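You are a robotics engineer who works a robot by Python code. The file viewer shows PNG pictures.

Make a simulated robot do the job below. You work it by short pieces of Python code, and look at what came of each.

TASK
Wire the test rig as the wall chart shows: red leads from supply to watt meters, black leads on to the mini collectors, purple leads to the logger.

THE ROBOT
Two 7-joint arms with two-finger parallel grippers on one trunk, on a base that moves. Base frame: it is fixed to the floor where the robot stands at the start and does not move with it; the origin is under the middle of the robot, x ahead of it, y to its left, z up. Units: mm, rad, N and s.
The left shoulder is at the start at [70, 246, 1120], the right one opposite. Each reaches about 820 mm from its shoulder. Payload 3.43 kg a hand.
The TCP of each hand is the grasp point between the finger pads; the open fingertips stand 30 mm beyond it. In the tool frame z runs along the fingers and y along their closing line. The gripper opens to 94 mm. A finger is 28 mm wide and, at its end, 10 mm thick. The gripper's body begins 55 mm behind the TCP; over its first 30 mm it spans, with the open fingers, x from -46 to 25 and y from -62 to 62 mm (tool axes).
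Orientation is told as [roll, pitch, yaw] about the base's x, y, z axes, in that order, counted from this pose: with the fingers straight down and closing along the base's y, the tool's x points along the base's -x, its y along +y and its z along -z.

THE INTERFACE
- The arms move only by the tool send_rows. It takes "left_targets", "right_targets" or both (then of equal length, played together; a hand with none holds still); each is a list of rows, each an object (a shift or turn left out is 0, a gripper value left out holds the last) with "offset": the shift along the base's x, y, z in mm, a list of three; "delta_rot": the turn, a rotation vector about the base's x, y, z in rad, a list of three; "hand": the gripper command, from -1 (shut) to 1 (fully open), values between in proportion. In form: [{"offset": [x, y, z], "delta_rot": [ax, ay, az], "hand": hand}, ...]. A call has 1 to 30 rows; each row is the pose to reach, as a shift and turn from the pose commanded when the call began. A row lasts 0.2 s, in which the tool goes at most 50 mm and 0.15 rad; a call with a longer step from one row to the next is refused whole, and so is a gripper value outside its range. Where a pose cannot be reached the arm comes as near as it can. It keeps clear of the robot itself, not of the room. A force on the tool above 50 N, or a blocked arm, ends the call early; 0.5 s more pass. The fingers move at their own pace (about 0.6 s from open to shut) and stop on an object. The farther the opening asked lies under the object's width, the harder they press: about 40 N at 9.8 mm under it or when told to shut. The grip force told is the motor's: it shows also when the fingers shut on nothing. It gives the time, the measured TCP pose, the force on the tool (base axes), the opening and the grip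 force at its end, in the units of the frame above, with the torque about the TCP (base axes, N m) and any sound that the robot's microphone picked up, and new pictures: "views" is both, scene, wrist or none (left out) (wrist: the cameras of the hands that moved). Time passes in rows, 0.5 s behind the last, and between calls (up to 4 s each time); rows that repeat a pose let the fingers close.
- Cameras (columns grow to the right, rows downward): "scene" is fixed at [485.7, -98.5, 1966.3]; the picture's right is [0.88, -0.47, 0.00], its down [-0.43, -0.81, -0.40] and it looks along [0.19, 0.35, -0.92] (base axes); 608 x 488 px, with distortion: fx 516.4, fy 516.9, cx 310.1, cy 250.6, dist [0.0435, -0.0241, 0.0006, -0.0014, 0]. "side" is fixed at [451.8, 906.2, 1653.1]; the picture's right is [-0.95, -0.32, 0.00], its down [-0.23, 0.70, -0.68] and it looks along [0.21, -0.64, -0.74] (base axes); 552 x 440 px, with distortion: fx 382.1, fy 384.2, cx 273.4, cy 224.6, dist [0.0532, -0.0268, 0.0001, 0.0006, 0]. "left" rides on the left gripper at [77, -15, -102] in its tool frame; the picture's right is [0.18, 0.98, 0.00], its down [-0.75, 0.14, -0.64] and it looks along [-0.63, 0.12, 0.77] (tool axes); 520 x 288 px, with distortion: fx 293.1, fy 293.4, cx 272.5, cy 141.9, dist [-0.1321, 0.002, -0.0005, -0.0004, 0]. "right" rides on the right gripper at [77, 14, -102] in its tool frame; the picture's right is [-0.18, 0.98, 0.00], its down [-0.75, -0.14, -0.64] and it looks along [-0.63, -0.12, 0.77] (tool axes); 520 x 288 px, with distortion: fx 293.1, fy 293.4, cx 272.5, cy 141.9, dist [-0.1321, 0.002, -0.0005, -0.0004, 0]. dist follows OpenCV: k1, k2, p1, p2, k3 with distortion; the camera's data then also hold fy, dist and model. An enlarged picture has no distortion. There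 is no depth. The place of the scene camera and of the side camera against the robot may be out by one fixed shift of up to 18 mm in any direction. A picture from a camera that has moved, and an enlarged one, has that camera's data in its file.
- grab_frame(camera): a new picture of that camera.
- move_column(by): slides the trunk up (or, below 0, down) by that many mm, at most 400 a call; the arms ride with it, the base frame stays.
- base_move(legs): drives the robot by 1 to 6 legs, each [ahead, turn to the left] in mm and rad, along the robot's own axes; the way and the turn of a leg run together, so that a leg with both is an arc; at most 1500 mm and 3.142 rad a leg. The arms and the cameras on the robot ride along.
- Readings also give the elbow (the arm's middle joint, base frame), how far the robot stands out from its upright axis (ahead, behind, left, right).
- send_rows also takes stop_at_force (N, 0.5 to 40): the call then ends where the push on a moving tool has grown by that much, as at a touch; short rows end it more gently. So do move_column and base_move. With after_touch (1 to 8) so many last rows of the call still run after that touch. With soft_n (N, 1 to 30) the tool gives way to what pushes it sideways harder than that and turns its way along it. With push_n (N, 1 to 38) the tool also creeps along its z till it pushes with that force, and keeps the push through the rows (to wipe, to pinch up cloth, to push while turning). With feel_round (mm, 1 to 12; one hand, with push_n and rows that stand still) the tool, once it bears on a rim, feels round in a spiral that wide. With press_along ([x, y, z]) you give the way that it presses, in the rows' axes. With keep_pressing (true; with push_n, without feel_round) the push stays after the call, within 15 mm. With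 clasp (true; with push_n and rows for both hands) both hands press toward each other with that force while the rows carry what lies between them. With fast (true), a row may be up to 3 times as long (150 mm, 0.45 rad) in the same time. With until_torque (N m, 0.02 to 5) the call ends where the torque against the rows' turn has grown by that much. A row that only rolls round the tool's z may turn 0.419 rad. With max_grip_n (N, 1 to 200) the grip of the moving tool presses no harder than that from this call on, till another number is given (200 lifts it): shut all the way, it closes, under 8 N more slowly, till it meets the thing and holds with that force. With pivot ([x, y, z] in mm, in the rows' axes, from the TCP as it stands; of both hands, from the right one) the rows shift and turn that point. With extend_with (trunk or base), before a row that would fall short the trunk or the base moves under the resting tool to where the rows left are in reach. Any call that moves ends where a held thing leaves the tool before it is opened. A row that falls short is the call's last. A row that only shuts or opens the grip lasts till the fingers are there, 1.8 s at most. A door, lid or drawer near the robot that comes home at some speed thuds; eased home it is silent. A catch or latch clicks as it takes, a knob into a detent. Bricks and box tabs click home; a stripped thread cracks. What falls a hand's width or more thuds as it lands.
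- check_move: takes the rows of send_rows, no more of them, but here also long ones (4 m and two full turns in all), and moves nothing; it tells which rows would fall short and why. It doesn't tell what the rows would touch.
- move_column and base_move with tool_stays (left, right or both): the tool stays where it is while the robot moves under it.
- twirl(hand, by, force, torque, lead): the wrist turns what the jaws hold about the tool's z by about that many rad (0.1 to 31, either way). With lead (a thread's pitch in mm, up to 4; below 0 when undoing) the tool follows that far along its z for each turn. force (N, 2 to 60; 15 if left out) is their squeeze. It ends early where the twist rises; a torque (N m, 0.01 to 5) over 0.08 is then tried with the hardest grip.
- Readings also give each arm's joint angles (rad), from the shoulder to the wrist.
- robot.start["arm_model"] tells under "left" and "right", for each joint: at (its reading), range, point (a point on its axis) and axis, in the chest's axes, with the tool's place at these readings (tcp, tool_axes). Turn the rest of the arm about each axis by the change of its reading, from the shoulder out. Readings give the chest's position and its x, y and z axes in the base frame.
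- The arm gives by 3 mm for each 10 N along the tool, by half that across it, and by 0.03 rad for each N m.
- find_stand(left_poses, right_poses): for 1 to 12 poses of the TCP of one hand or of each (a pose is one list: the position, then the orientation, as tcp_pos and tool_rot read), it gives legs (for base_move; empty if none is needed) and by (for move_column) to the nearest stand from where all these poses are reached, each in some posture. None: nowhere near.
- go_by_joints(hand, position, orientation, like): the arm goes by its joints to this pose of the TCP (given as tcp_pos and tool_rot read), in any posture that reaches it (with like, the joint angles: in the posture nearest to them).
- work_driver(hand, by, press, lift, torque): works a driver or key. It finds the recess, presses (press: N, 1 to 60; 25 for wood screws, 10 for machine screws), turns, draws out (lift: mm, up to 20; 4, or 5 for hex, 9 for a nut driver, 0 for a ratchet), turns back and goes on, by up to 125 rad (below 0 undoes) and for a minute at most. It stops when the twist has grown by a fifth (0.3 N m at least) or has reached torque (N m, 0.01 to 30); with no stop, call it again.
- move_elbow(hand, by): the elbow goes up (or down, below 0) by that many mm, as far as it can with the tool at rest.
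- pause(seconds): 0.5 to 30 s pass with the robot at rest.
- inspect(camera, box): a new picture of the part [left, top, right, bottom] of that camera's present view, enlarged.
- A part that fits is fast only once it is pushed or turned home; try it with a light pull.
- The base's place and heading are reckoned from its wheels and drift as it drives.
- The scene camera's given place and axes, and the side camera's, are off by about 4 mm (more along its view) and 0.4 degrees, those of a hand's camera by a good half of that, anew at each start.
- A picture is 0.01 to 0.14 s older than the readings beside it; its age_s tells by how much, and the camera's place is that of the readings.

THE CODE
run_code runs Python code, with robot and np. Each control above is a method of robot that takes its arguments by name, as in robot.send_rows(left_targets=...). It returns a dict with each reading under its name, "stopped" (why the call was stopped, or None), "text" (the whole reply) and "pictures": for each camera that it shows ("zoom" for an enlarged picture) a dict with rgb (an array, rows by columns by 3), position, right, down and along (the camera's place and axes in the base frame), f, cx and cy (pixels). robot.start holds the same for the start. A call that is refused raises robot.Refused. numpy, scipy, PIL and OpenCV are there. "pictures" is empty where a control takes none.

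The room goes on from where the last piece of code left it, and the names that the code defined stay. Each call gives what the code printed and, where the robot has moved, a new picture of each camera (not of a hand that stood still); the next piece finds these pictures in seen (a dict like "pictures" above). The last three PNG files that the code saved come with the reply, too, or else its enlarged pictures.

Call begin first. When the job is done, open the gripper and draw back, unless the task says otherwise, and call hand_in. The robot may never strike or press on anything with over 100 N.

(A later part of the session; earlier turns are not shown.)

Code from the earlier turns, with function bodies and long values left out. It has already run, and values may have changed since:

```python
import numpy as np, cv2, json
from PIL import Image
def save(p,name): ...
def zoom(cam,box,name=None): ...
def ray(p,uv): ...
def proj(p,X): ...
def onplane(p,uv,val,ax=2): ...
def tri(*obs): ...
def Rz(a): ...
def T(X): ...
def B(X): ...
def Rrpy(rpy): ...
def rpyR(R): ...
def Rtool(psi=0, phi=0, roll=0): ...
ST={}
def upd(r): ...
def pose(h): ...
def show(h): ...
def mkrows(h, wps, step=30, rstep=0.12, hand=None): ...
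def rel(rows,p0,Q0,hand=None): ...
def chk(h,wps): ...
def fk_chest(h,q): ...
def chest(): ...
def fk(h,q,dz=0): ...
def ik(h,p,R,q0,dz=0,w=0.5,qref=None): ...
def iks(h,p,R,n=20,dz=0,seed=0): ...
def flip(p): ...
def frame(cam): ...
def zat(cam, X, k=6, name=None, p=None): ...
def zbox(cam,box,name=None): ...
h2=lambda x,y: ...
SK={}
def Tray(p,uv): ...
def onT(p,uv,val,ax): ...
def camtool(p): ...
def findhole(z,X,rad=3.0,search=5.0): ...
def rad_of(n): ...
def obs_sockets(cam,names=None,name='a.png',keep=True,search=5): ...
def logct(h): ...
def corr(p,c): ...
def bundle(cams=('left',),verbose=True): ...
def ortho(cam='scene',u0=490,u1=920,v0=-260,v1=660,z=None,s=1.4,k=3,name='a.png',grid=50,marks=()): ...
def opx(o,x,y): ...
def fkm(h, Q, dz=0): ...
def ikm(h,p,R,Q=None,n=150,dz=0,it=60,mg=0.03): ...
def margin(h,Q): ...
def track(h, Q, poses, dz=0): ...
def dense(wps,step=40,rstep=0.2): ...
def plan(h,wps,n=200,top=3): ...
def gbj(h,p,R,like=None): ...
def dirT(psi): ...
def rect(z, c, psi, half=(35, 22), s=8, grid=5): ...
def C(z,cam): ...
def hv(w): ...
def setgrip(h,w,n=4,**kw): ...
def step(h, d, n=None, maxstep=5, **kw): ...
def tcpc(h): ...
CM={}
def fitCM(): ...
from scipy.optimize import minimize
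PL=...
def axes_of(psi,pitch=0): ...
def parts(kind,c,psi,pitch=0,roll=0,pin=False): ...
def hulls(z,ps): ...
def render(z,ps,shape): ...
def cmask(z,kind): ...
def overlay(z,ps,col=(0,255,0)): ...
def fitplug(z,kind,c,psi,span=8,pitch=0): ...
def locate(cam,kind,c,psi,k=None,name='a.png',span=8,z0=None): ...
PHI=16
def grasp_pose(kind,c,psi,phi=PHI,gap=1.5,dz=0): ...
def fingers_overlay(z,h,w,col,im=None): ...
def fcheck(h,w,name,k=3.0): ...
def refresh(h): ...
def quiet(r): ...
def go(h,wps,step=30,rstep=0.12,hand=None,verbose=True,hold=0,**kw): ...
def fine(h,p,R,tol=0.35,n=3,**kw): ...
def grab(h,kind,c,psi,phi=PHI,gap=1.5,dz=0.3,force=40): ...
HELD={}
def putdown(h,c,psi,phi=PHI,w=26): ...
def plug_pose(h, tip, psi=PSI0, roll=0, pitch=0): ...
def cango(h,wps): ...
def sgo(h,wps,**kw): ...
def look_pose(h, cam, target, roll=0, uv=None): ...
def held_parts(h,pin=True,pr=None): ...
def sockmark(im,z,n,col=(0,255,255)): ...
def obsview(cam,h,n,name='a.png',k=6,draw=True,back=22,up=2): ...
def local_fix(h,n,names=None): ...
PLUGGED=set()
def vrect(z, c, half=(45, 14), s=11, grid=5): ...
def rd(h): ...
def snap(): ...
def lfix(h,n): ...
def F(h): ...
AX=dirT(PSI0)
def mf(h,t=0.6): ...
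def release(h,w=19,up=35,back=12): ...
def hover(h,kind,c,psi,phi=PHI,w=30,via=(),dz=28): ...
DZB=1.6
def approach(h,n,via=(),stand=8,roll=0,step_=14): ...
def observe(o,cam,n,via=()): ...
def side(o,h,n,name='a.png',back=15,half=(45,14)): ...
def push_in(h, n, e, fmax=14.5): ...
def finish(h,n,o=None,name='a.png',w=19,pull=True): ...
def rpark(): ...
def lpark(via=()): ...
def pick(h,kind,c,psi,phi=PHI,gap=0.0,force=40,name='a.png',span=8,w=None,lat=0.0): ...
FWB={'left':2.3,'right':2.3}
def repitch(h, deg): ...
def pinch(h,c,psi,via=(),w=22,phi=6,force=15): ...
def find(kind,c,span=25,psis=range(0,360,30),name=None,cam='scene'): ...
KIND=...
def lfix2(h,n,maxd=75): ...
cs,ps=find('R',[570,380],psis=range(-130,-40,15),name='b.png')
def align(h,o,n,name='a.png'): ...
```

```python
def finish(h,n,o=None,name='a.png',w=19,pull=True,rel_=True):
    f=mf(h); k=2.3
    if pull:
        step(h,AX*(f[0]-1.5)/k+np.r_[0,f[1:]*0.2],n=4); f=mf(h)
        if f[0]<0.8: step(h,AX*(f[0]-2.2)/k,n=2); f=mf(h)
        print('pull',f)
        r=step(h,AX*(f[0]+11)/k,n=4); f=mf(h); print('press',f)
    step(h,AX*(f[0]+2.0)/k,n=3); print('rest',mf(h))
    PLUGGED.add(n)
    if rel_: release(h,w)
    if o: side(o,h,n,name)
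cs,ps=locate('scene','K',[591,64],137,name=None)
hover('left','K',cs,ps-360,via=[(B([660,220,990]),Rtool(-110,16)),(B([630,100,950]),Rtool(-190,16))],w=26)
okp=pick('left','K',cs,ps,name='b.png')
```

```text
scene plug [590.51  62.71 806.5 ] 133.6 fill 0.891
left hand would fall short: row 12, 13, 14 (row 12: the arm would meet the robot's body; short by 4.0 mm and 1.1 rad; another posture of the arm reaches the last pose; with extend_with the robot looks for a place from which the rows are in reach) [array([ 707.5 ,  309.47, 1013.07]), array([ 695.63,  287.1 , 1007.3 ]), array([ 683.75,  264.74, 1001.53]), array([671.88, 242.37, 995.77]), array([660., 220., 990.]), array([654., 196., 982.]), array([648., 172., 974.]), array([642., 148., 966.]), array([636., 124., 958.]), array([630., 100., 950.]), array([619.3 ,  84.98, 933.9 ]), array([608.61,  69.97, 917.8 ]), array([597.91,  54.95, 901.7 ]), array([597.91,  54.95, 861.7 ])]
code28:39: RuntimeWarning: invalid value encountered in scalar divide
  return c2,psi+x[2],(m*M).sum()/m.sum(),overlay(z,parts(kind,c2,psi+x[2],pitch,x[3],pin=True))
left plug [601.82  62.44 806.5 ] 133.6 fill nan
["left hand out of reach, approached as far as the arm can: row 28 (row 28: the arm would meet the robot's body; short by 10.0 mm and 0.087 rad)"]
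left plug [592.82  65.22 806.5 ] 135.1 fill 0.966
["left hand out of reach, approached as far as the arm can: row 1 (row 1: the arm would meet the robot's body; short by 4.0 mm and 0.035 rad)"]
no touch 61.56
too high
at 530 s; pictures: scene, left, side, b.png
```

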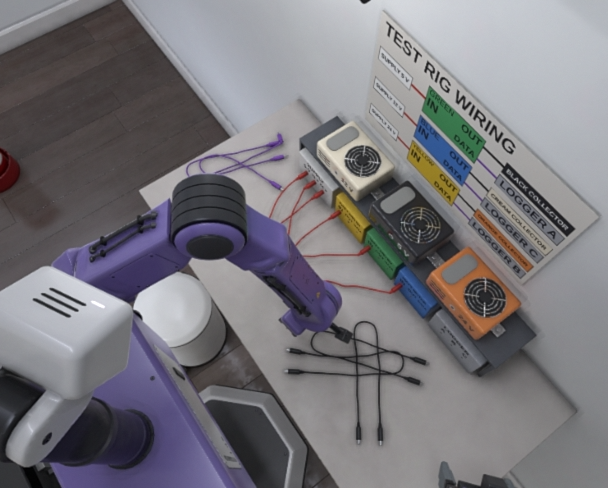

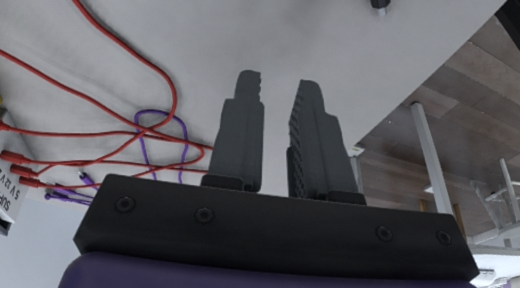

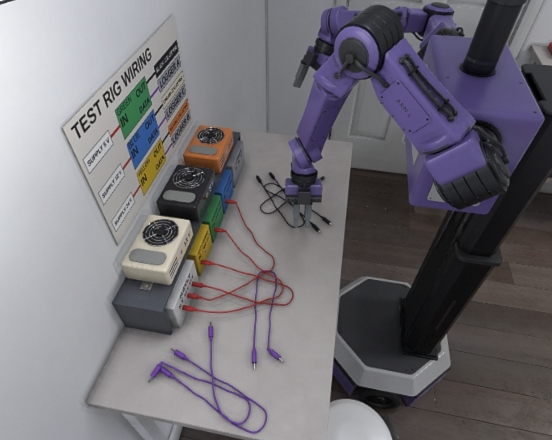

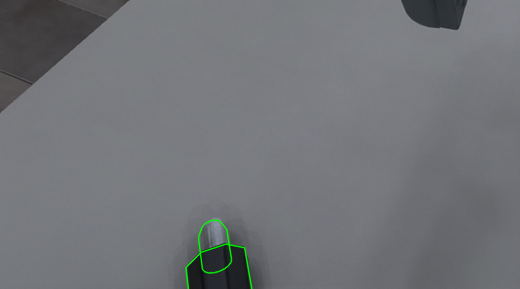

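```python
refresh('left'); show('left'); print(T(ST['left_elbow']))
class Stop(Exception): pass
def sgo(h,wps,**kw):
    if not cango(h,wps): raise Stop('path not in reach')
    if not go(h,wps,**kw): raise Stop('move ended early')
    return True
_pick=pick
def pick(h,kind,c,psi,**kw):
    refresh(h); p,R=grasp_pose(kind,[c[0],c[1],0],psi,kw.get('phi',PHI),dz=28)
    if np.linalg.norm(pose(h)[0]-p)>25: raise Stop('not hovering')
    if not cango(h,[(p-[0,0,30],R)]): raise Stop('grasp not in reach')
    if not _pick(h,kind,c,psi,**kw): raise Stop('pick failed')
    return True
R=pose('left')[1]
wp=[(B([640,130,950]),R),(B([680,200,1000]),Rtool(70,16)),(B([720,330,1020]),Rtool(-10,16))]
print(cango('left',wp))
```

```text
left uvz [631.69 110.42 895.26] rpy [  0.15 -15.98  99.92] F [0.68 0.51 0.7 ] M [-0.01  0.   -0.03] w 18.7 gf 0.1 q [ 2.35 -0.3   0.45  1.99 -0.43 -0.71  3.02] stop None
[ 542.93  159.73 1384.  ]
True
at 530 s; pictures: scene, side
```

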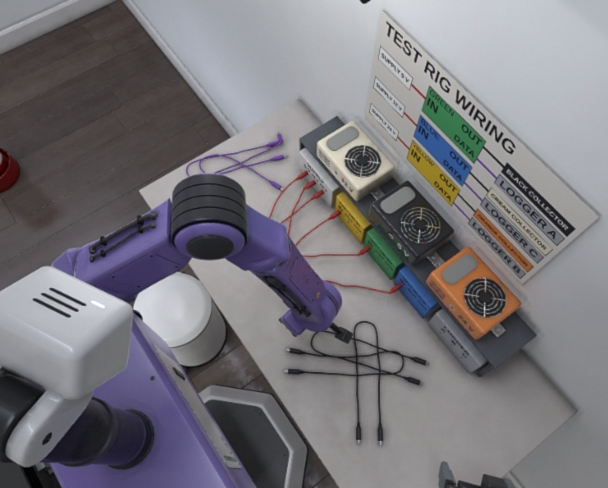

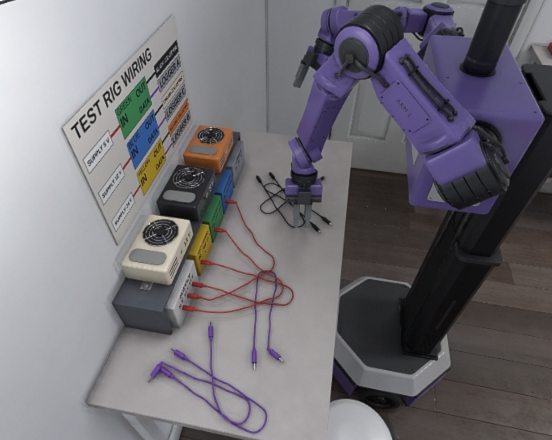

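```python
sgo('left',wp,verbose=False)
gbj('left',B([730,400,1060]),Rtool(0,16),like=[1.7,1.4,1.4,2.05,-1.2,-1.6,1.1])
show('right')
cs,ps=np.array([592,64,806.5]),134
hover('right','K',cs,ps,via=[(B([680,-150,1020]),Rtool(90,16)),(B([630,0,960]),Rtool(130,16))],w=30)
fcheck('right',30,'a.png',3.4); c,ps=locate('right','K',cs,ps,name='b.png')
```

```text
left uvz [ 730.44  401.23 1061.3 ] rpy [ -0.46 -15.93   0.11] F [0.41 0.04 0.2 ] M [-0.01  0.   -0.03] w 18.7 gf 0.0 q [ 2.15  1.51  1.09  2.05 -1.12 -1.68  1.05] stop None
right uvz [ 679.16 -332.19 1039.3 ] rpy [ -0.17 -24.69  39.76] F [-0.31 -0.76  0.2 ] M [-0.01  0.01  0.03] w 93.9 gf 0.1 q [ 2.11  1.74  1.09  2.25 -1.1  -1.48  0.25] stop None
right uvz [600.47  60.65 862.31] rpy [  0.25 -16.11 134.16] F [ 0.48 -0.17 -0.1 ] M [0.03 0.01 0.  ] w 29.9 gf 0.0 q [ 1.56  0.26  1.13  1.83 -1.16 -1.11 -0.56] stop None
right plug [595.51  61.53 806.5 ] 131.0 fill 0.973
at 542 s; pictures: scene, right, left, side, a.png, b.png
```

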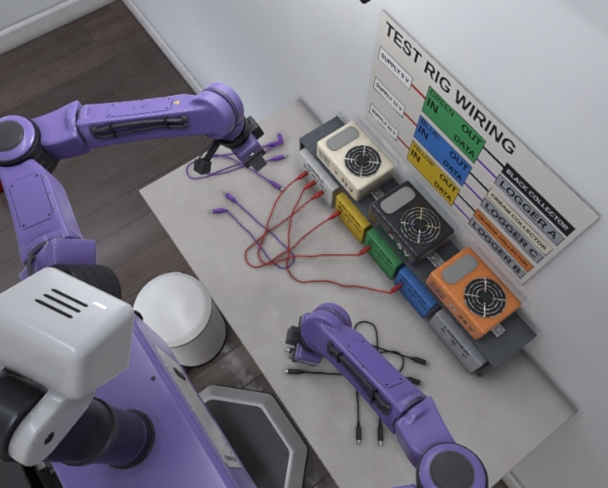

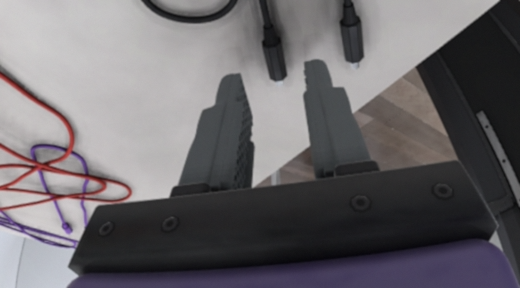

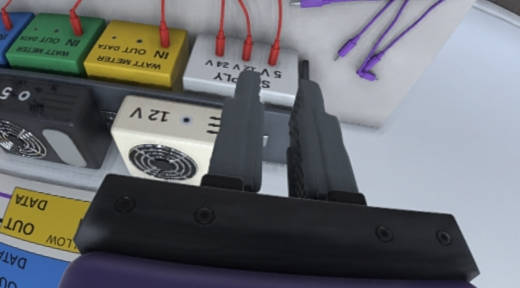

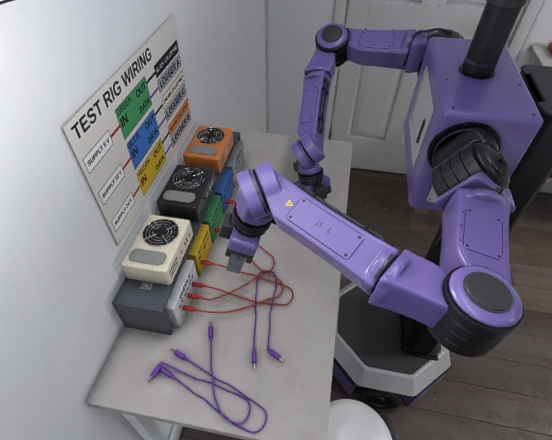

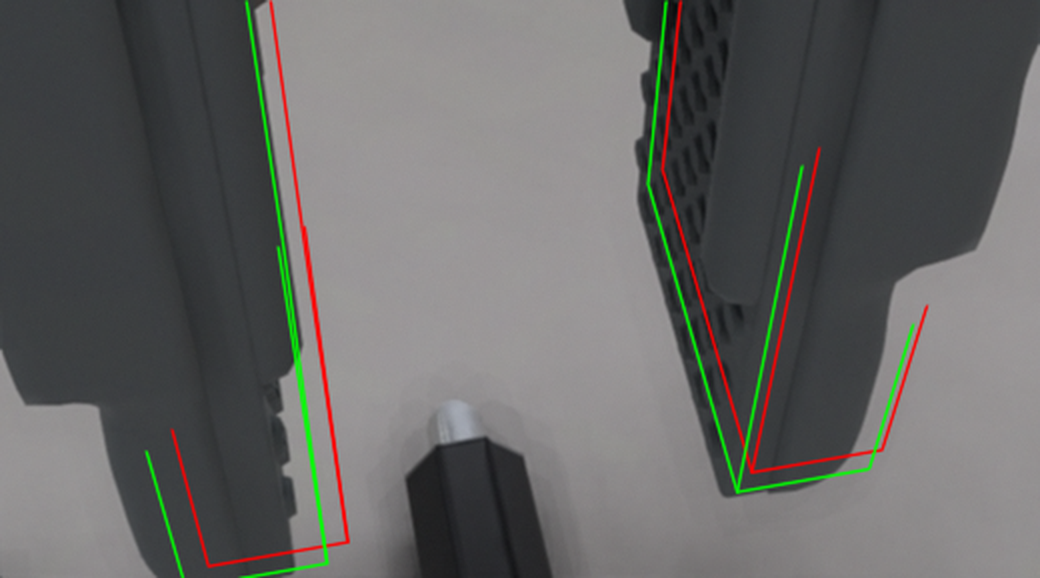

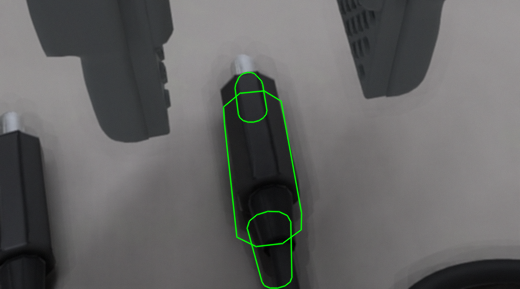

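```python
t,Mc=CM['right']; CM['right']=(t+[0,-1.0,0],Mc)
z=C(zat('right',B(cs),3.2),'right'); g=np.asarray(z['rgb']).mean(2)
print(np.percentile(g,70)); print(g[150,215:320:3].astype(int)); print(g[215,215:320:3].astype(int)); print(g[60:260:5,262].astype(int))
_cmask=cmask
def cmask(z,kind):
    if kind!='K': return _cmask(z,kind)
    im=cv2.GaussianBlur(np.asarray(z['rgb']).astype(np.float32),(0,0),0.7).mean(2); t=np.percentile(im,70)
    return np.clip((0.42*t-im)/(0.08*t),0,1)
c,ps=locate('right','K',cs,134,name='b.png'); Image.fromarray((cmask(z,'K')*255).astype(np.uint8)).save('a.png')
```

```text
150.0
[ 99  94  85  79  65  48  38  39  39  37  35  32  44  45  44  43  44  43  44  32  33  46  43  43  41  53 100 105 105 116 119 123 129 132 131]
[104  99  97  90  80  73  59  52  35  27  17  12  25  26  21  23  27  31  30  27  23  23  24  25  22  25  45  49  57  75  78  81  95 103 103]
[156 150 142  61  50  50  44  34  34  42  48  49  49  50  48  46  43  44  42  43  42  42  39  38  23   8  19  23  29  31  27  25  24  22  21  19  22
  29  21  24]
right plug [595.63  61.56 806.5 ] 131.3 fill 0.953
at 542 s; pictures: b.png, a.png
```

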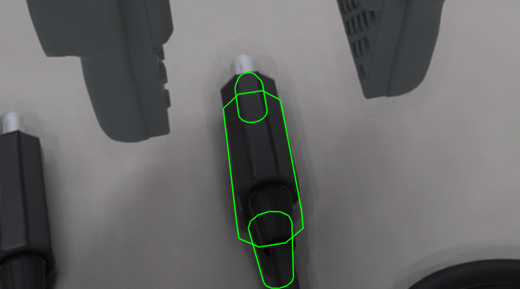

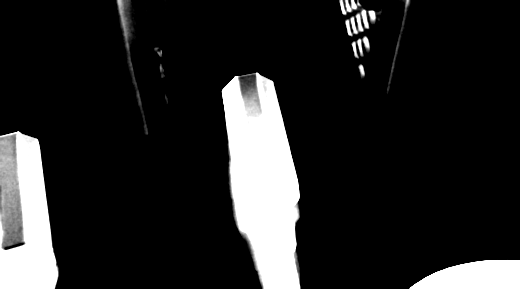

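```python
def cmask(z,kind):
    if kind!='K': return _cmask(z,kind)
    im=cv2.GaussianBlur(np.asarray(z['rgb']).astype(np.float32),(0,0),0.7).mean(2); t=np.percentile(im,70)
    return np.clip((0.53*t-im)/(0.12*t),0,1)
_fitplug=fitplug
def fitplug(z,kind,c,psi,span=8,pitch=0):
    c2,p2,q,im=_fitplug(z,kind,c,psi,span,pitch)
    if kind!='K' or not np.isfinite(q): return c2,p2,q,im
    M=cmask(z,kind); sh=M.shape; a,l,n=axes_of(p2)
    P=np.array([c2+a*s+l*t for s in(-2,30) for t in(-9,9)]); W=np.maximum(render(z,[P],sh),0.12)
    def cost(x):
        m=render(z,parts(kind,c2+x[0]*a+x[1]*l,p2+x[2],pitch,x[3]),sh); return -(m*(2*M-1)*W).sum()
    x=np.array([1.,0,0,0]); x=minimize(cost,x,method='Nelder-Mead',options=dict(initial_simplex=np.r_[[x],x+np.diag([2,.6,3.,15])],xatol=0.03,fatol=0.5)).x
    c3=c2+x[0]*a+x[1]*l; m=render(z,parts(kind,c3,p2+x[2],pitch,x[3]),sh)
    return c3,p2+x[2],(m*M).sum()/m.sum(),overlay(z,parts(kind,c3,p2+x[2],pitch,x[3],pin=True))
c,ps=locate('right','K',cs,134,name='b.png')
wp=[(B([640,20,930]),Rtool(130,16)),(B([740,-70,1030]),Rtool(100,20)),(B([790,-110,1160]),Rtool(60,30)),(B([770,-70,1290]),Rtool(30,45)),(B([740,-30,1400]),Rtool(20,55))]
print(cango('right',wp))
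```

```text
right plug [592.67  64.94 806.5 ] 132.4 fill 0.983
True
at 542 s; pictures: scene, side, b.png
```

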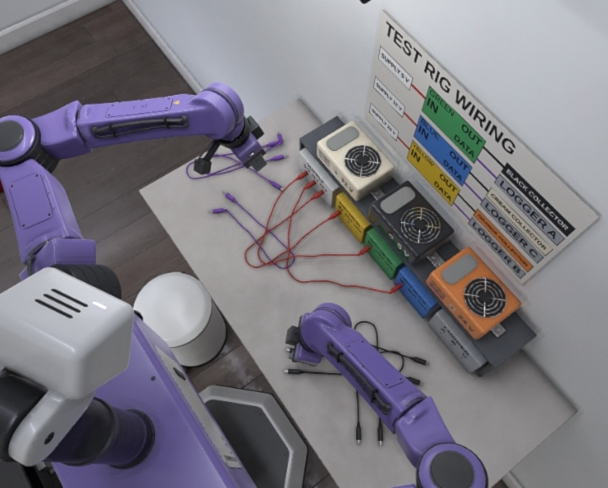

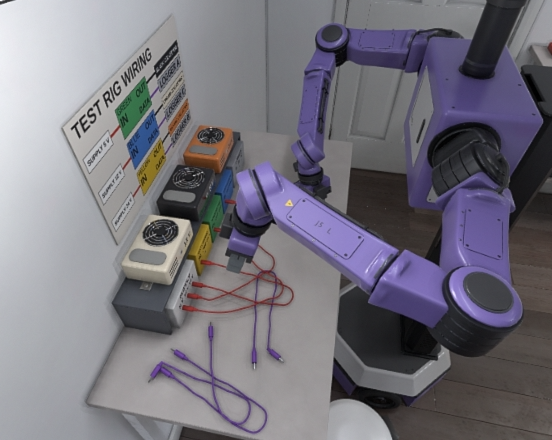

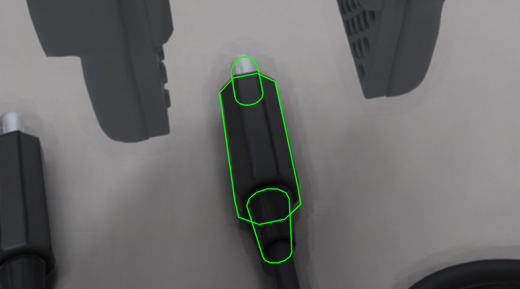

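```python
lpark()
pick('right','K',c,ps,gap=1.0,name=None); step('right',[0,0,20],n=4)
sgo('right',wp[:3],step=14)
zat('scene',B([690,-50,805]),3,'a.png')
```

```text
right plug [592.69  64.82 806.5 ] 132.4 fill 0.984
touch -0.95
right uvz [599.77  55.92 833.91] rpy [ -0.1  -16.23 132.42] F [-0.02 -0.91  1.  ] M [ 0.02  0.04 -0.04] w 9.8 gf 39.9 q [ 1.49  0.25  1.09  1.78 -1.26 -1.05 -0.56] stop None
right uvz [ 790.67 -110.01 1158.61] rpy [ -0.12 -29.94  59.96] F [ 0.12  0.89 -0.3 ] M [ 0.02 -0.02  0.03] w 9.8 gf 39.9 q [ 2.16  0.86  1.19  1.83 -0.76 -1.22  0.16] stop None
at 557 s; pictures: scene, right, left, side, a.png
```

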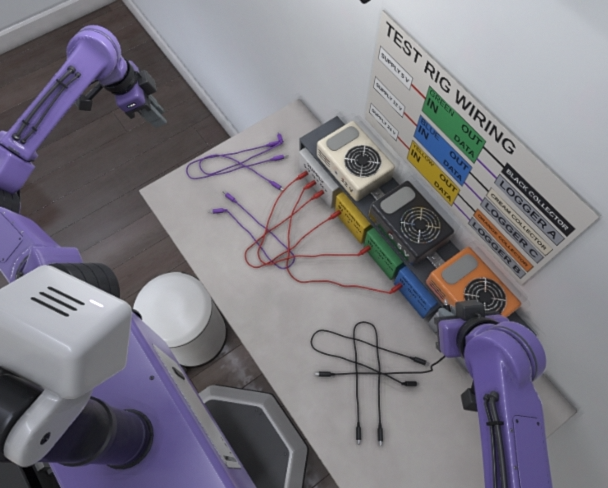

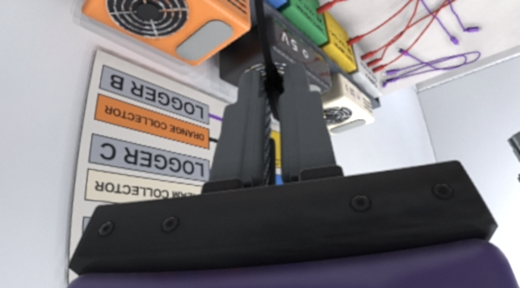

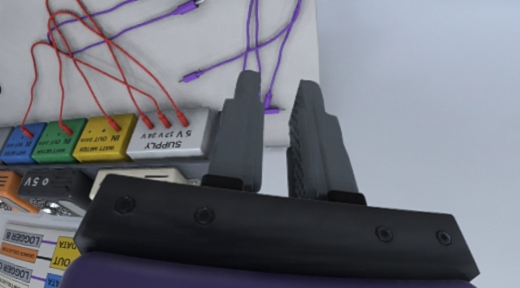

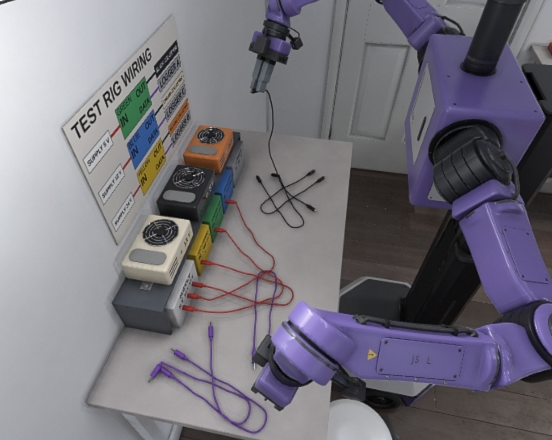

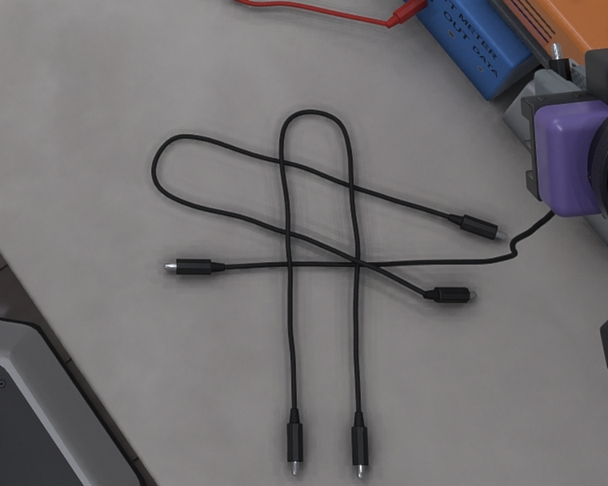

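```python
sgo('right',[(B([810,-160,1260]),Rtool(50,38)),(B([800,-150,1400]),Rtool(40,52))],step=10)
upd(robot.pause(seconds=3))
zat('scene',B([690,-50,805]),3,'a.png'); zat('side',B([760,-100,880]),3,'b.png')
```

```text
right uvz [ 798.05 -150.14 1401.23] rpy [ -0.3  -52.02  40.26] F [-0.51 -0.74  0.6 ] M [-0.01 -0.02 -0.03] w 9.8 gf 40.1 q [ 2.49  0.9   1.31  1.64 -0.69 -1.28  0.46] stop None
at 568 s; pictures: scene, right, side, a.png, b.png
```

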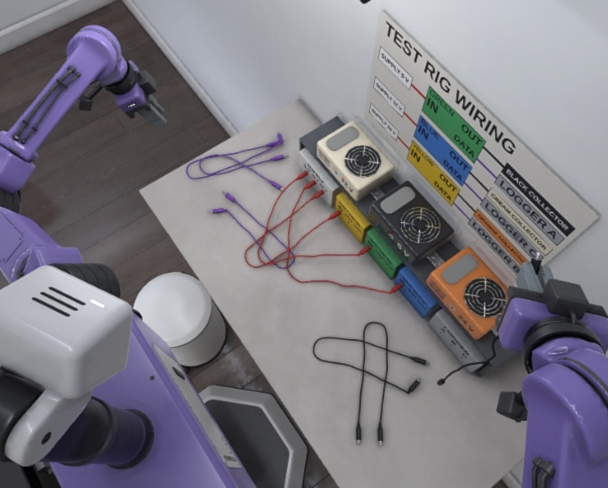

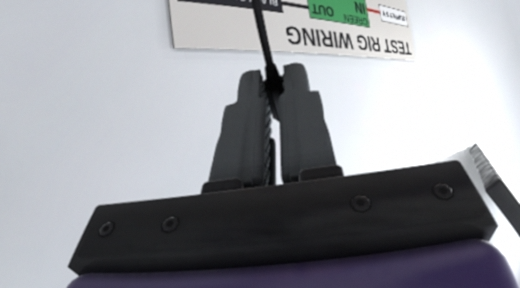

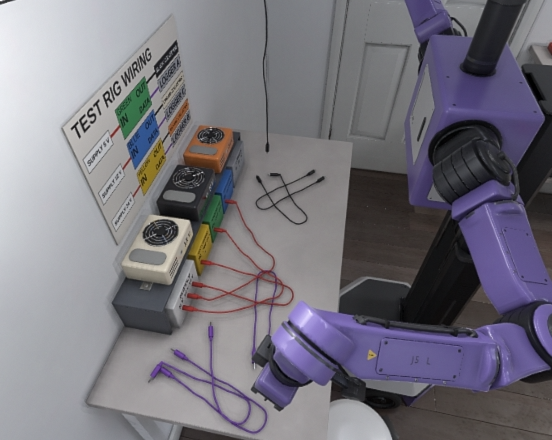

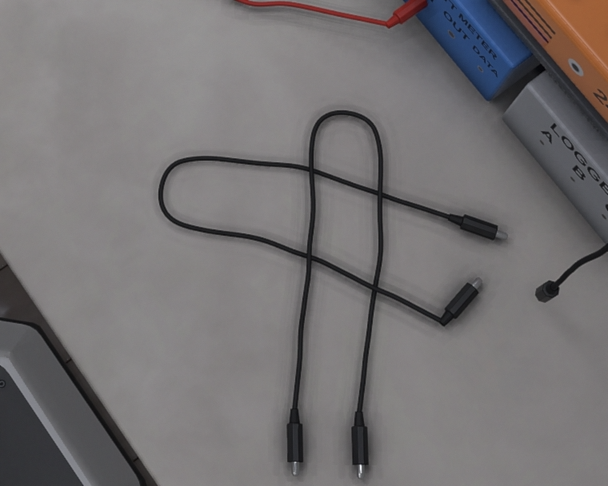

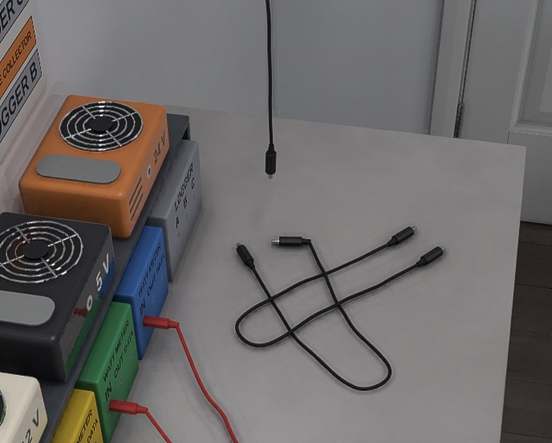

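```python
def hang_tip(h,guess=None):
    # darkest/coloured lowest blob of the hanging plug, by a coarse 3D search in both fixed cameras
    kind=HELD[h]['kind']; p=T(tcpc(h)[0]); g=p+[-15,0,-515] if guess is None else np.array(guess,float)
    zs=[zat(c,B(g),4) for c in('scene','side')]; 
    Image.fromarray(np.hstack([cv2.resize(np.asarray(z['rgb']),(552,443)) for z in zs])).save('a.png'); return zs
S=frame('scene'); D=frame('side')
X,e=tri((S,(439,382)),(D,(267,151))); print(T(X),e,T(X)-T(tcpc('right')[0]))
wp1=[(B([700,50,1400]),Rtool(60,52)),(B([590,240,1365]),Rtool(80,52))]
wp2=[(B([605,205,1325]),Rtool(80,52)),(B([660,105,1305]),Rtool(70,48)),(B([705,25,1265]),Rtool(50,40)),(B([730,-10,1150]),Rtool(25,25)),(B([740,-10,1000]),Rtool(10,16)),(B([750,0,900]),Rtool(0,16))]
print(cango('right',wp1+wp2))
```

```text
[ 784.08 -176.2   883.47] [1.11, 1.11] [ -13.77  -26.09 -517.62]
True
at 568 s; pictures: scene, side
```

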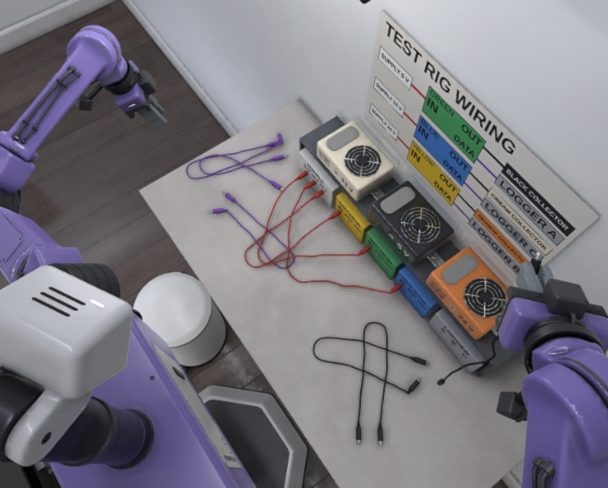

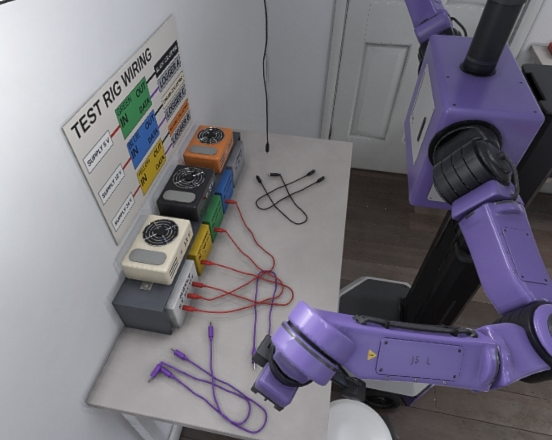

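```python
sgo('right',[(B([700,50,1400]),Rtool(60,52)),(B([590,250,1360]),Rtool(80,52))],step=10,verbose=False); upd(robot.pause(seconds=3))
sgo('right',[(B([600,220,1322]),Rtool(80,52)),(B([630,160,1305]),Rtool(76,50)),(B([665,100,1285]),Rtool(70,48)),(B([705,25,1235]),Rtool(50,40))],step=7,verbose=False)
zat('side',B([600,170,820]),4,'a.png')
sgo('right',[(B([730,-10,1130]),Rtool(25,25)),(B([740,-10,1000]),Rtool(10,16)),(B([750,0,900]),Rtool(0,16))],step=12)
zat('scene',B([650,120,805]),3,'b.png')
```

```text
right uvz [749.66  -1.59 899.22] rpy [ -0.34 -15.64   0.62] F [-0.15 -0.38 -0.3 ] M [ 0.01 -0.01 -0.01] w 9.8 gf 39.8 q [ 2.13 -0.11  0.6   1.72 -1.1  -0.67  1.67] stop None
at 601 s; pictures: scene, right, side, a.png, b.png
```

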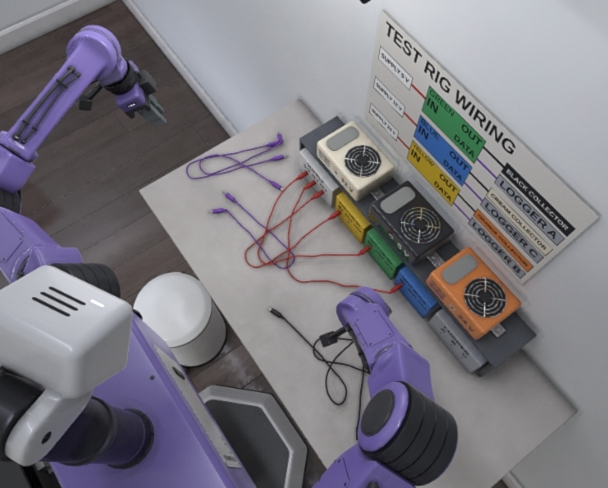

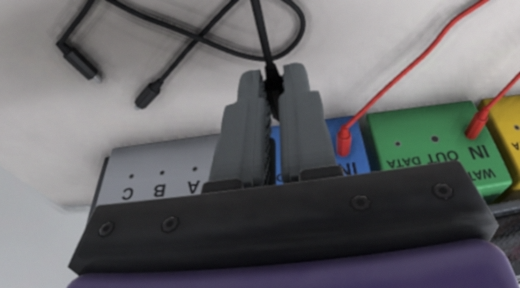

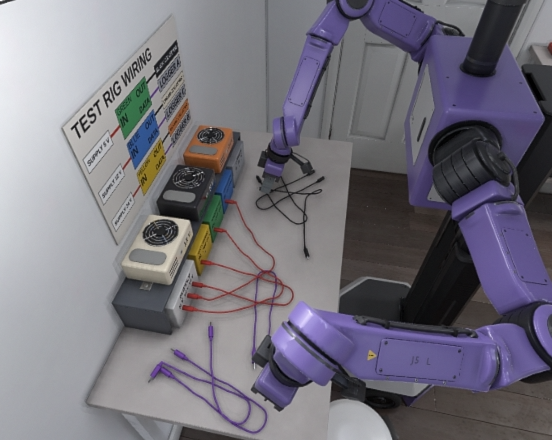

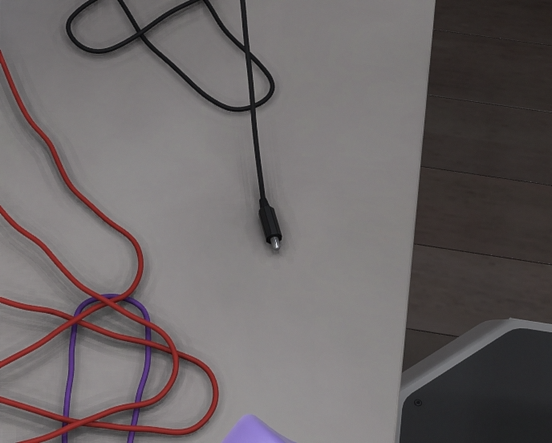

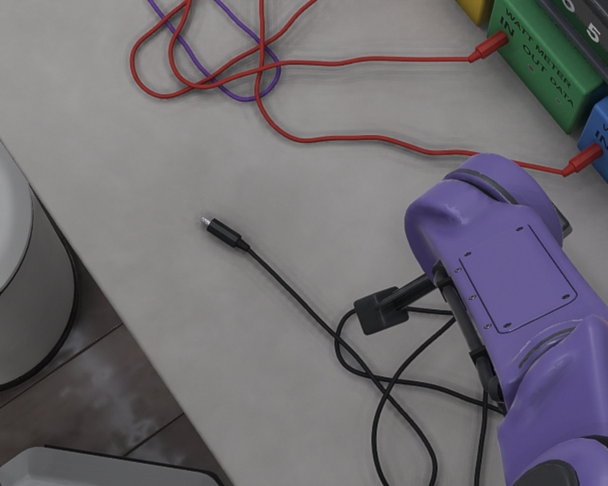

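```python
r=upd(robot.move_elbow(hand='right',by=-80)); print(quiet(r)); show('right')
approach('right','BO',stand=14)
observe('left',[735,345,930],'BO',via=[(B([700,400,1020]),Rtool(-60,35))])
e=align('right','left','BO'); print(lfix2('right','BO'))
```

```text
[]
right uvz [751.29  -1.87 899.1 ] rpy [ -0.52 -15.58   0.06] F [-0.59 -0.62  0.3 ] M [-0.   -0.03  0.01] w 9.8 gf 39.9 q [ 1.83  0.2   0.94  1.71 -1.39 -1.12  1.85] stop None
right uvz [810.68   5.56 869.74] rpy [ -0.05 -16.42  -0.04] F [-0.03 -0.2   0.2 ] M [-0.01  0.   -0.02] w 9.8 gf 39.9 q [ 1.67  0.13  0.97  1.41 -1.39 -1.09  1.67] stop None
left uvz [779.36 227.52 905.64] rpy [ -1.8  -41.97 -75.39] F [0.13 0.18 0.5 ] M [0.   0.03 0.02] w 93.8 gf 0.0 q [ 1.77  1.    0.83  1.68 -0.42 -0.72 -1.18] stop None
['GO [ 0.5  -0.29]', 'GD [0.63 0.15]', 'LA [-0.22 -0.38]', 'LB [-0.34 -0.5 ]']
to go [15.43 -0.04  1.84]
   BI [ 0.    1.02 -0.23] -0.0 0.94
[ 0.    1.02 -0.23]
at 610 s; pictures: scene, right, left, side, a.png
```

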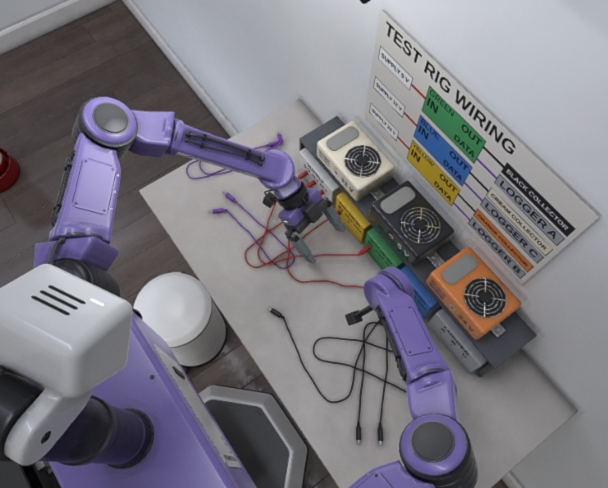

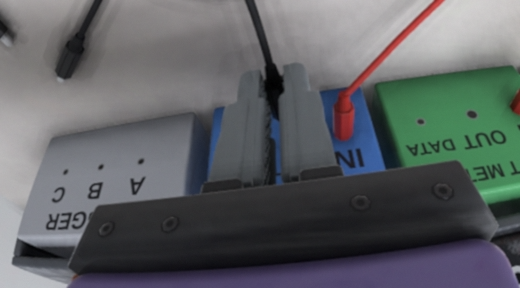

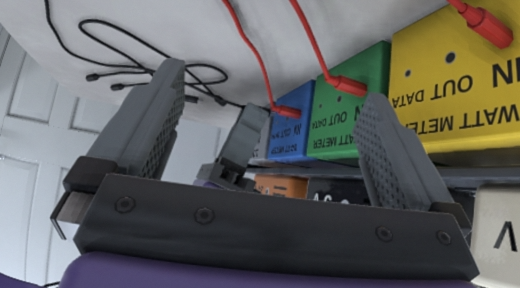

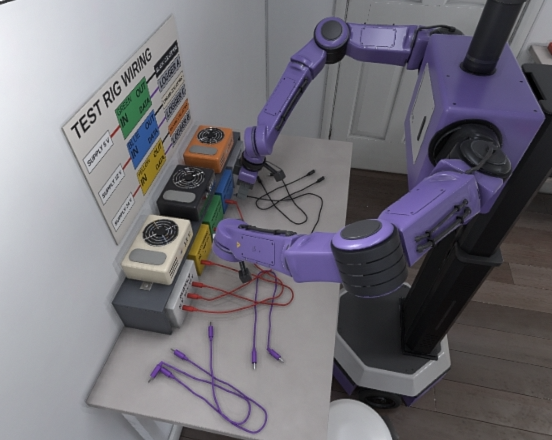

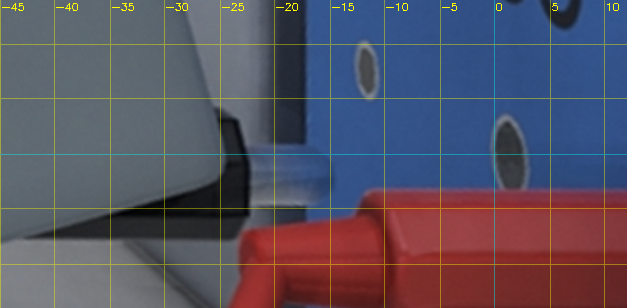

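```python
FWB['right']=3.3
if push_in('right','BO',np.array([16.0,0.4,1.9])): 
    finish('right','BO','left')
    sgo('left',[(B([750,280,990]),Rtool(-60,35)),(B([700,430,1040]),Rtool(-30,20))],verbose=False)
    sgo('right',[(B([770,-10,960]),Rtool(0,16)),(B([680,-330,1040]),Rtool(0,16))],verbose=False)
    O=ortho(v0=-240,v1=230,s=1.8,k=4,name='b.png')
```

```text
s -1.0 depth~-0.8 F [ 0.43 -0.56 -0.8 ] 
  s 1.0 depth~0.1 F [-1.58 -0.49 -2.4 ] 
  s 3.0 depth~1.0 F [-3.68 -0.3   0.  ] 
  s 5.5 depth~2.9 F [-4.75 -1.46  0.  ] 
  s 8.0 depth~3.6 F [-8.09 -0.8  -1.  ] 
  s 10.5 depth~5.7 F [-8.89 -0.78  0.  ] 
  s 13.0 depth~7.8 F [-9.54 -1.8  -1.  ] ['heard: snap']
  s 15.5 depth~8.4 F [-13.13  -2.21  -0.9 ] 
snap [10.79  0.24 -0.53]
pull [ 1.11  2.88 -0.5 ]
press [-8.09  1.33  0.4 ]
rest [-3.91  2.36 -0.1 ]
[] 18.8 [ 0.71 -0.7  -0.4 ]
after [-0.27  0.24 -0.1 ]
at 636 s; pictures: scene, right, left, side, a.png, b.png
```

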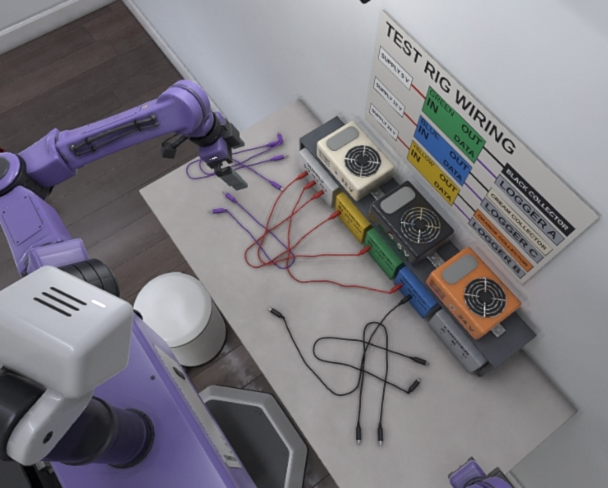

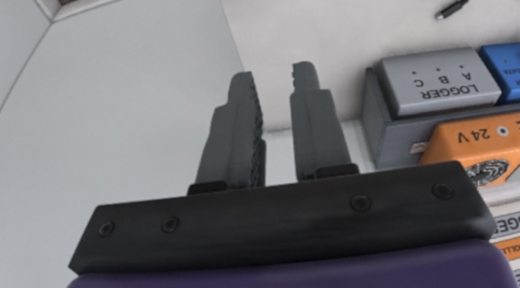

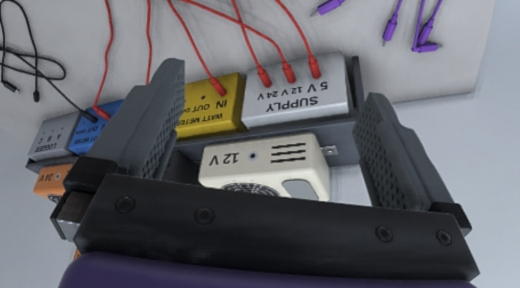

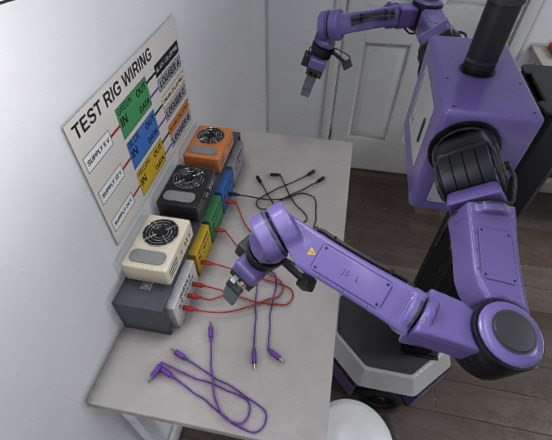

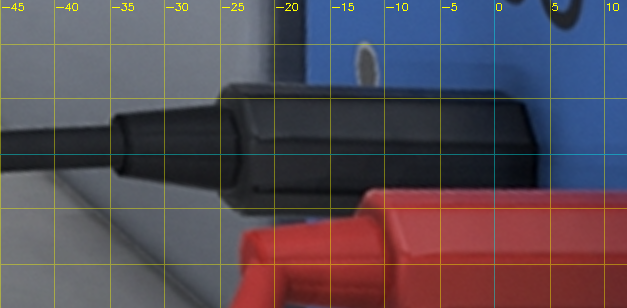

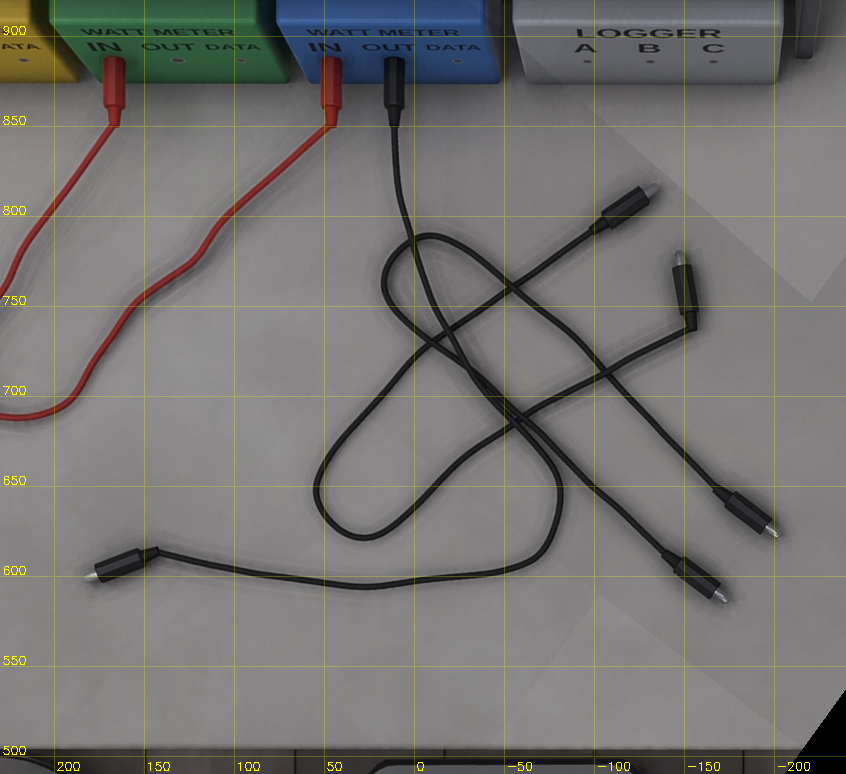

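```python
def std_held(kind,h,phi=PHI,gap=-0.8):
    s,co=np.sin(np.radians(phi)),np.cos(np.radians(phi)); ff=14*co+30*s+gap-12.5+FWB[h]; dn=14*abs(s)+30*co-5.5+DZB
    return dict(kind=kind,c=np.array([-ff*co+dn*s,0,ff*s+dn*co]),ax=np.array([-co,0,s]))
def ins_pose(h,n,stand=0,roll=0,phi=PHI):
    old=HELD.get(h); HELD[h]=std_held(KIND[n],h,phi); r=plug_pose(h,SK[n]+[PL[KIND[n]]['pin']-stand,0,0],roll=roll)
    HELD.pop(h)
    if old: HELD[h]=old
    return r
cs,ps=locate('scene','K',[635,-186],-125,name=None)
p,R=grasp_pose('K',cs,ps)
for n in('GO','CK'):
  for ro in (0,15,25):
    print(n,ro); q=plan('right',[(p+[0,0,200],R),(p,R),(B([650,-220,1000]),Rtool(-110,16)),(B([690,-120,1170]),Rtool(-60,20)),(B([730,40,1030]),Rtool(-10,16,ro/2)),ins_pose('right',n,50,ro),ins_pose('right',n,-8,ro)],top=1)
```

```text
scene plug [ 635.11 -185.72  806.5 ] -127.0 fill 0.98
GO 0
0.09 [ 1.4   0.88  1.78  2.12  0.57  2.57 -0.71] -> [ 1.25 -0.31  1.58  0.58  0.66  1.44 -2.57]
GO 15
0.34 [ 1.72  0.89  1.45  2.12  0.93  2.23 -0.49] -> [ 1.31 -0.06  1.45  0.91  1.    1.13 -2.35]
GO 25
0.34 [ 2.19  0.76  0.95  2.12  1.39  1.8  -0.33] -> [ 1.45  0.02  1.18  1.02  1.44  0.76 -2.24]
CK 0
0.07 [ 1.44  0.88  1.74  2.12  0.62  2.52 -0.68] -> [ 1.45 -0.33  1.59  0.55  0.77  1.59 -2.69]
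CK 15
0.34 [ 1.65  0.89  1.52  2.12  0.87  2.3  -0.52] -> [ 1.45 -0.06  1.56  0.91  1.01  1.33 -2.47]
CK 25
0.34 [ 2.19  0.76  0.95  2.12  1.39  1.8  -0.33] -> [ 1.6   0.03  1.26  1.04  1.5   0.95 -2.34]
at 636 s; pictures: 1310_zoom.png
```

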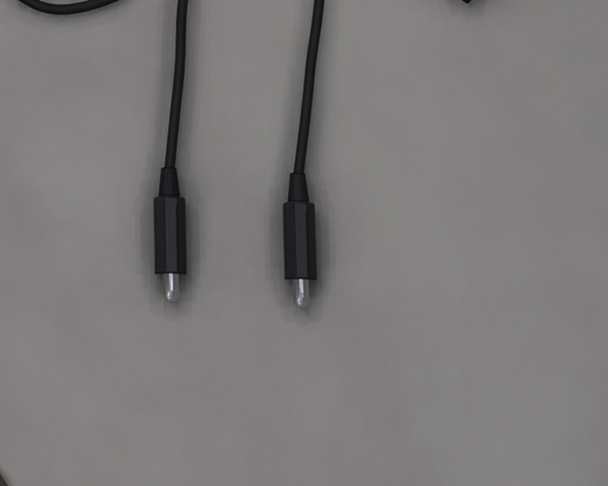

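```python
gbj('right',p+[0,0,230],R,like=[1.8,0.89,1.4,2.12,0.95,2.2,-0.5])
hover('right','K',cs,ps,w=26)
pick('right','K',cs,ps,gap=-0.8,name='b.png'); step('right',[0,0,20],n=4)
sgo('right',[(B([630,-240,950]),Rtool(-120,16)),(B([640,-250,1050]),Rtool(-110,16)),(B([670,-170,1170]),Rtool(-70,20))],step=12)
zat('side',B([680,-80,830]),3,'a.png')
```

```text
right uvz [ 642.13 -177.22 1063.7 ] rpy [   0.17  -16.1  -127.25] F [-0.29  0.85 -0.1 ] M [ 0.02  0.02 -0.01] w 18.8 gf 0.1 q [ 1.85  0.87  1.39  2.12  1.03  2.23 -0.49] stop None
right uvz [ 641.89 -176.27  861.6 ] rpy [  -0.38  -15.9  -126.51] F [-0.46 -0.44 -0.4 ] M [-0.01 -0.02  0.  ] w 26.0 gf 0.0 q [ 1.42  0.8   1.25  1.98  0.82  1.79 -0.27] stop None
right plug [ 637.07 -181.57  806.5 ] -129.8 fill 0.98
touch -0.84
right uvz [ 643.41 -175.34  833.54] rpy [   0.05  -15.99 -129.86] F [-0.31 -0.76  0.4 ] M [ 0.01  0.04 -0.02] w 9.7 gf 39.7 q [ 1.34  0.77  1.26  1.92  0.79  1.75 -0.21] stop None
right uvz [ 670.07 -169.09 1170.23] rpy [  0.05 -20.35 -70.42] F [-0.31 -0.76  0.2 ] M [-0.   -0.01  0.  ] w 9.7 gf 40.0 q [ 2.23  0.77  1.32  2.08  1.02  2.29 -1.54] stop None
at 659 s; pictures: scene, right, side, b.png, a.png
```

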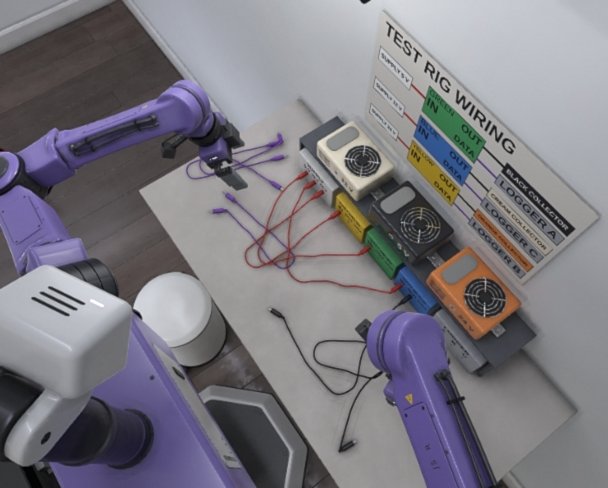

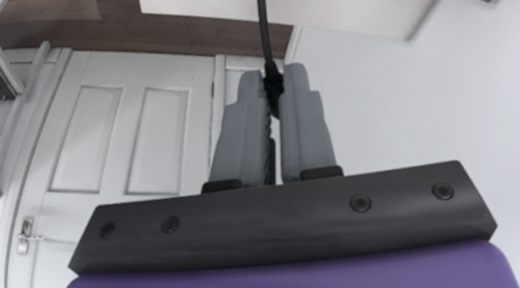

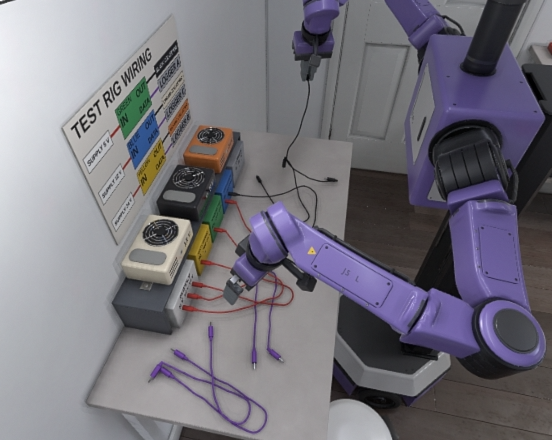

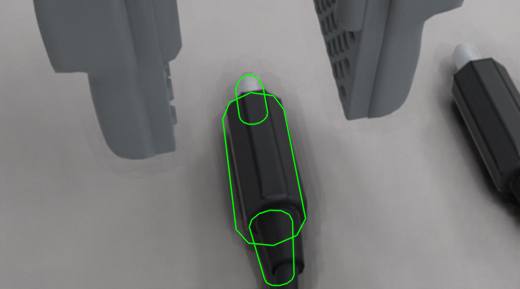

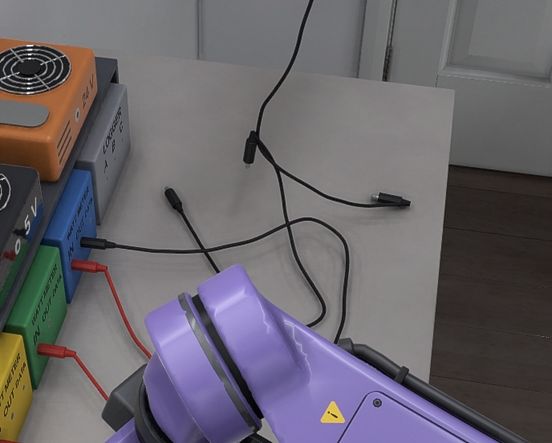

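```python
lpark()
z1=zat('side',B([690,-130,860]),6,'a.png'); z2=zat('scene',B([660,-90,830]),4,'b.png'); z3=zat('side',B([680,-60,830]),3,'c.png')
```

```text
at 661 s; pictures: scene, left, side, a.png, b.png, c.png
```

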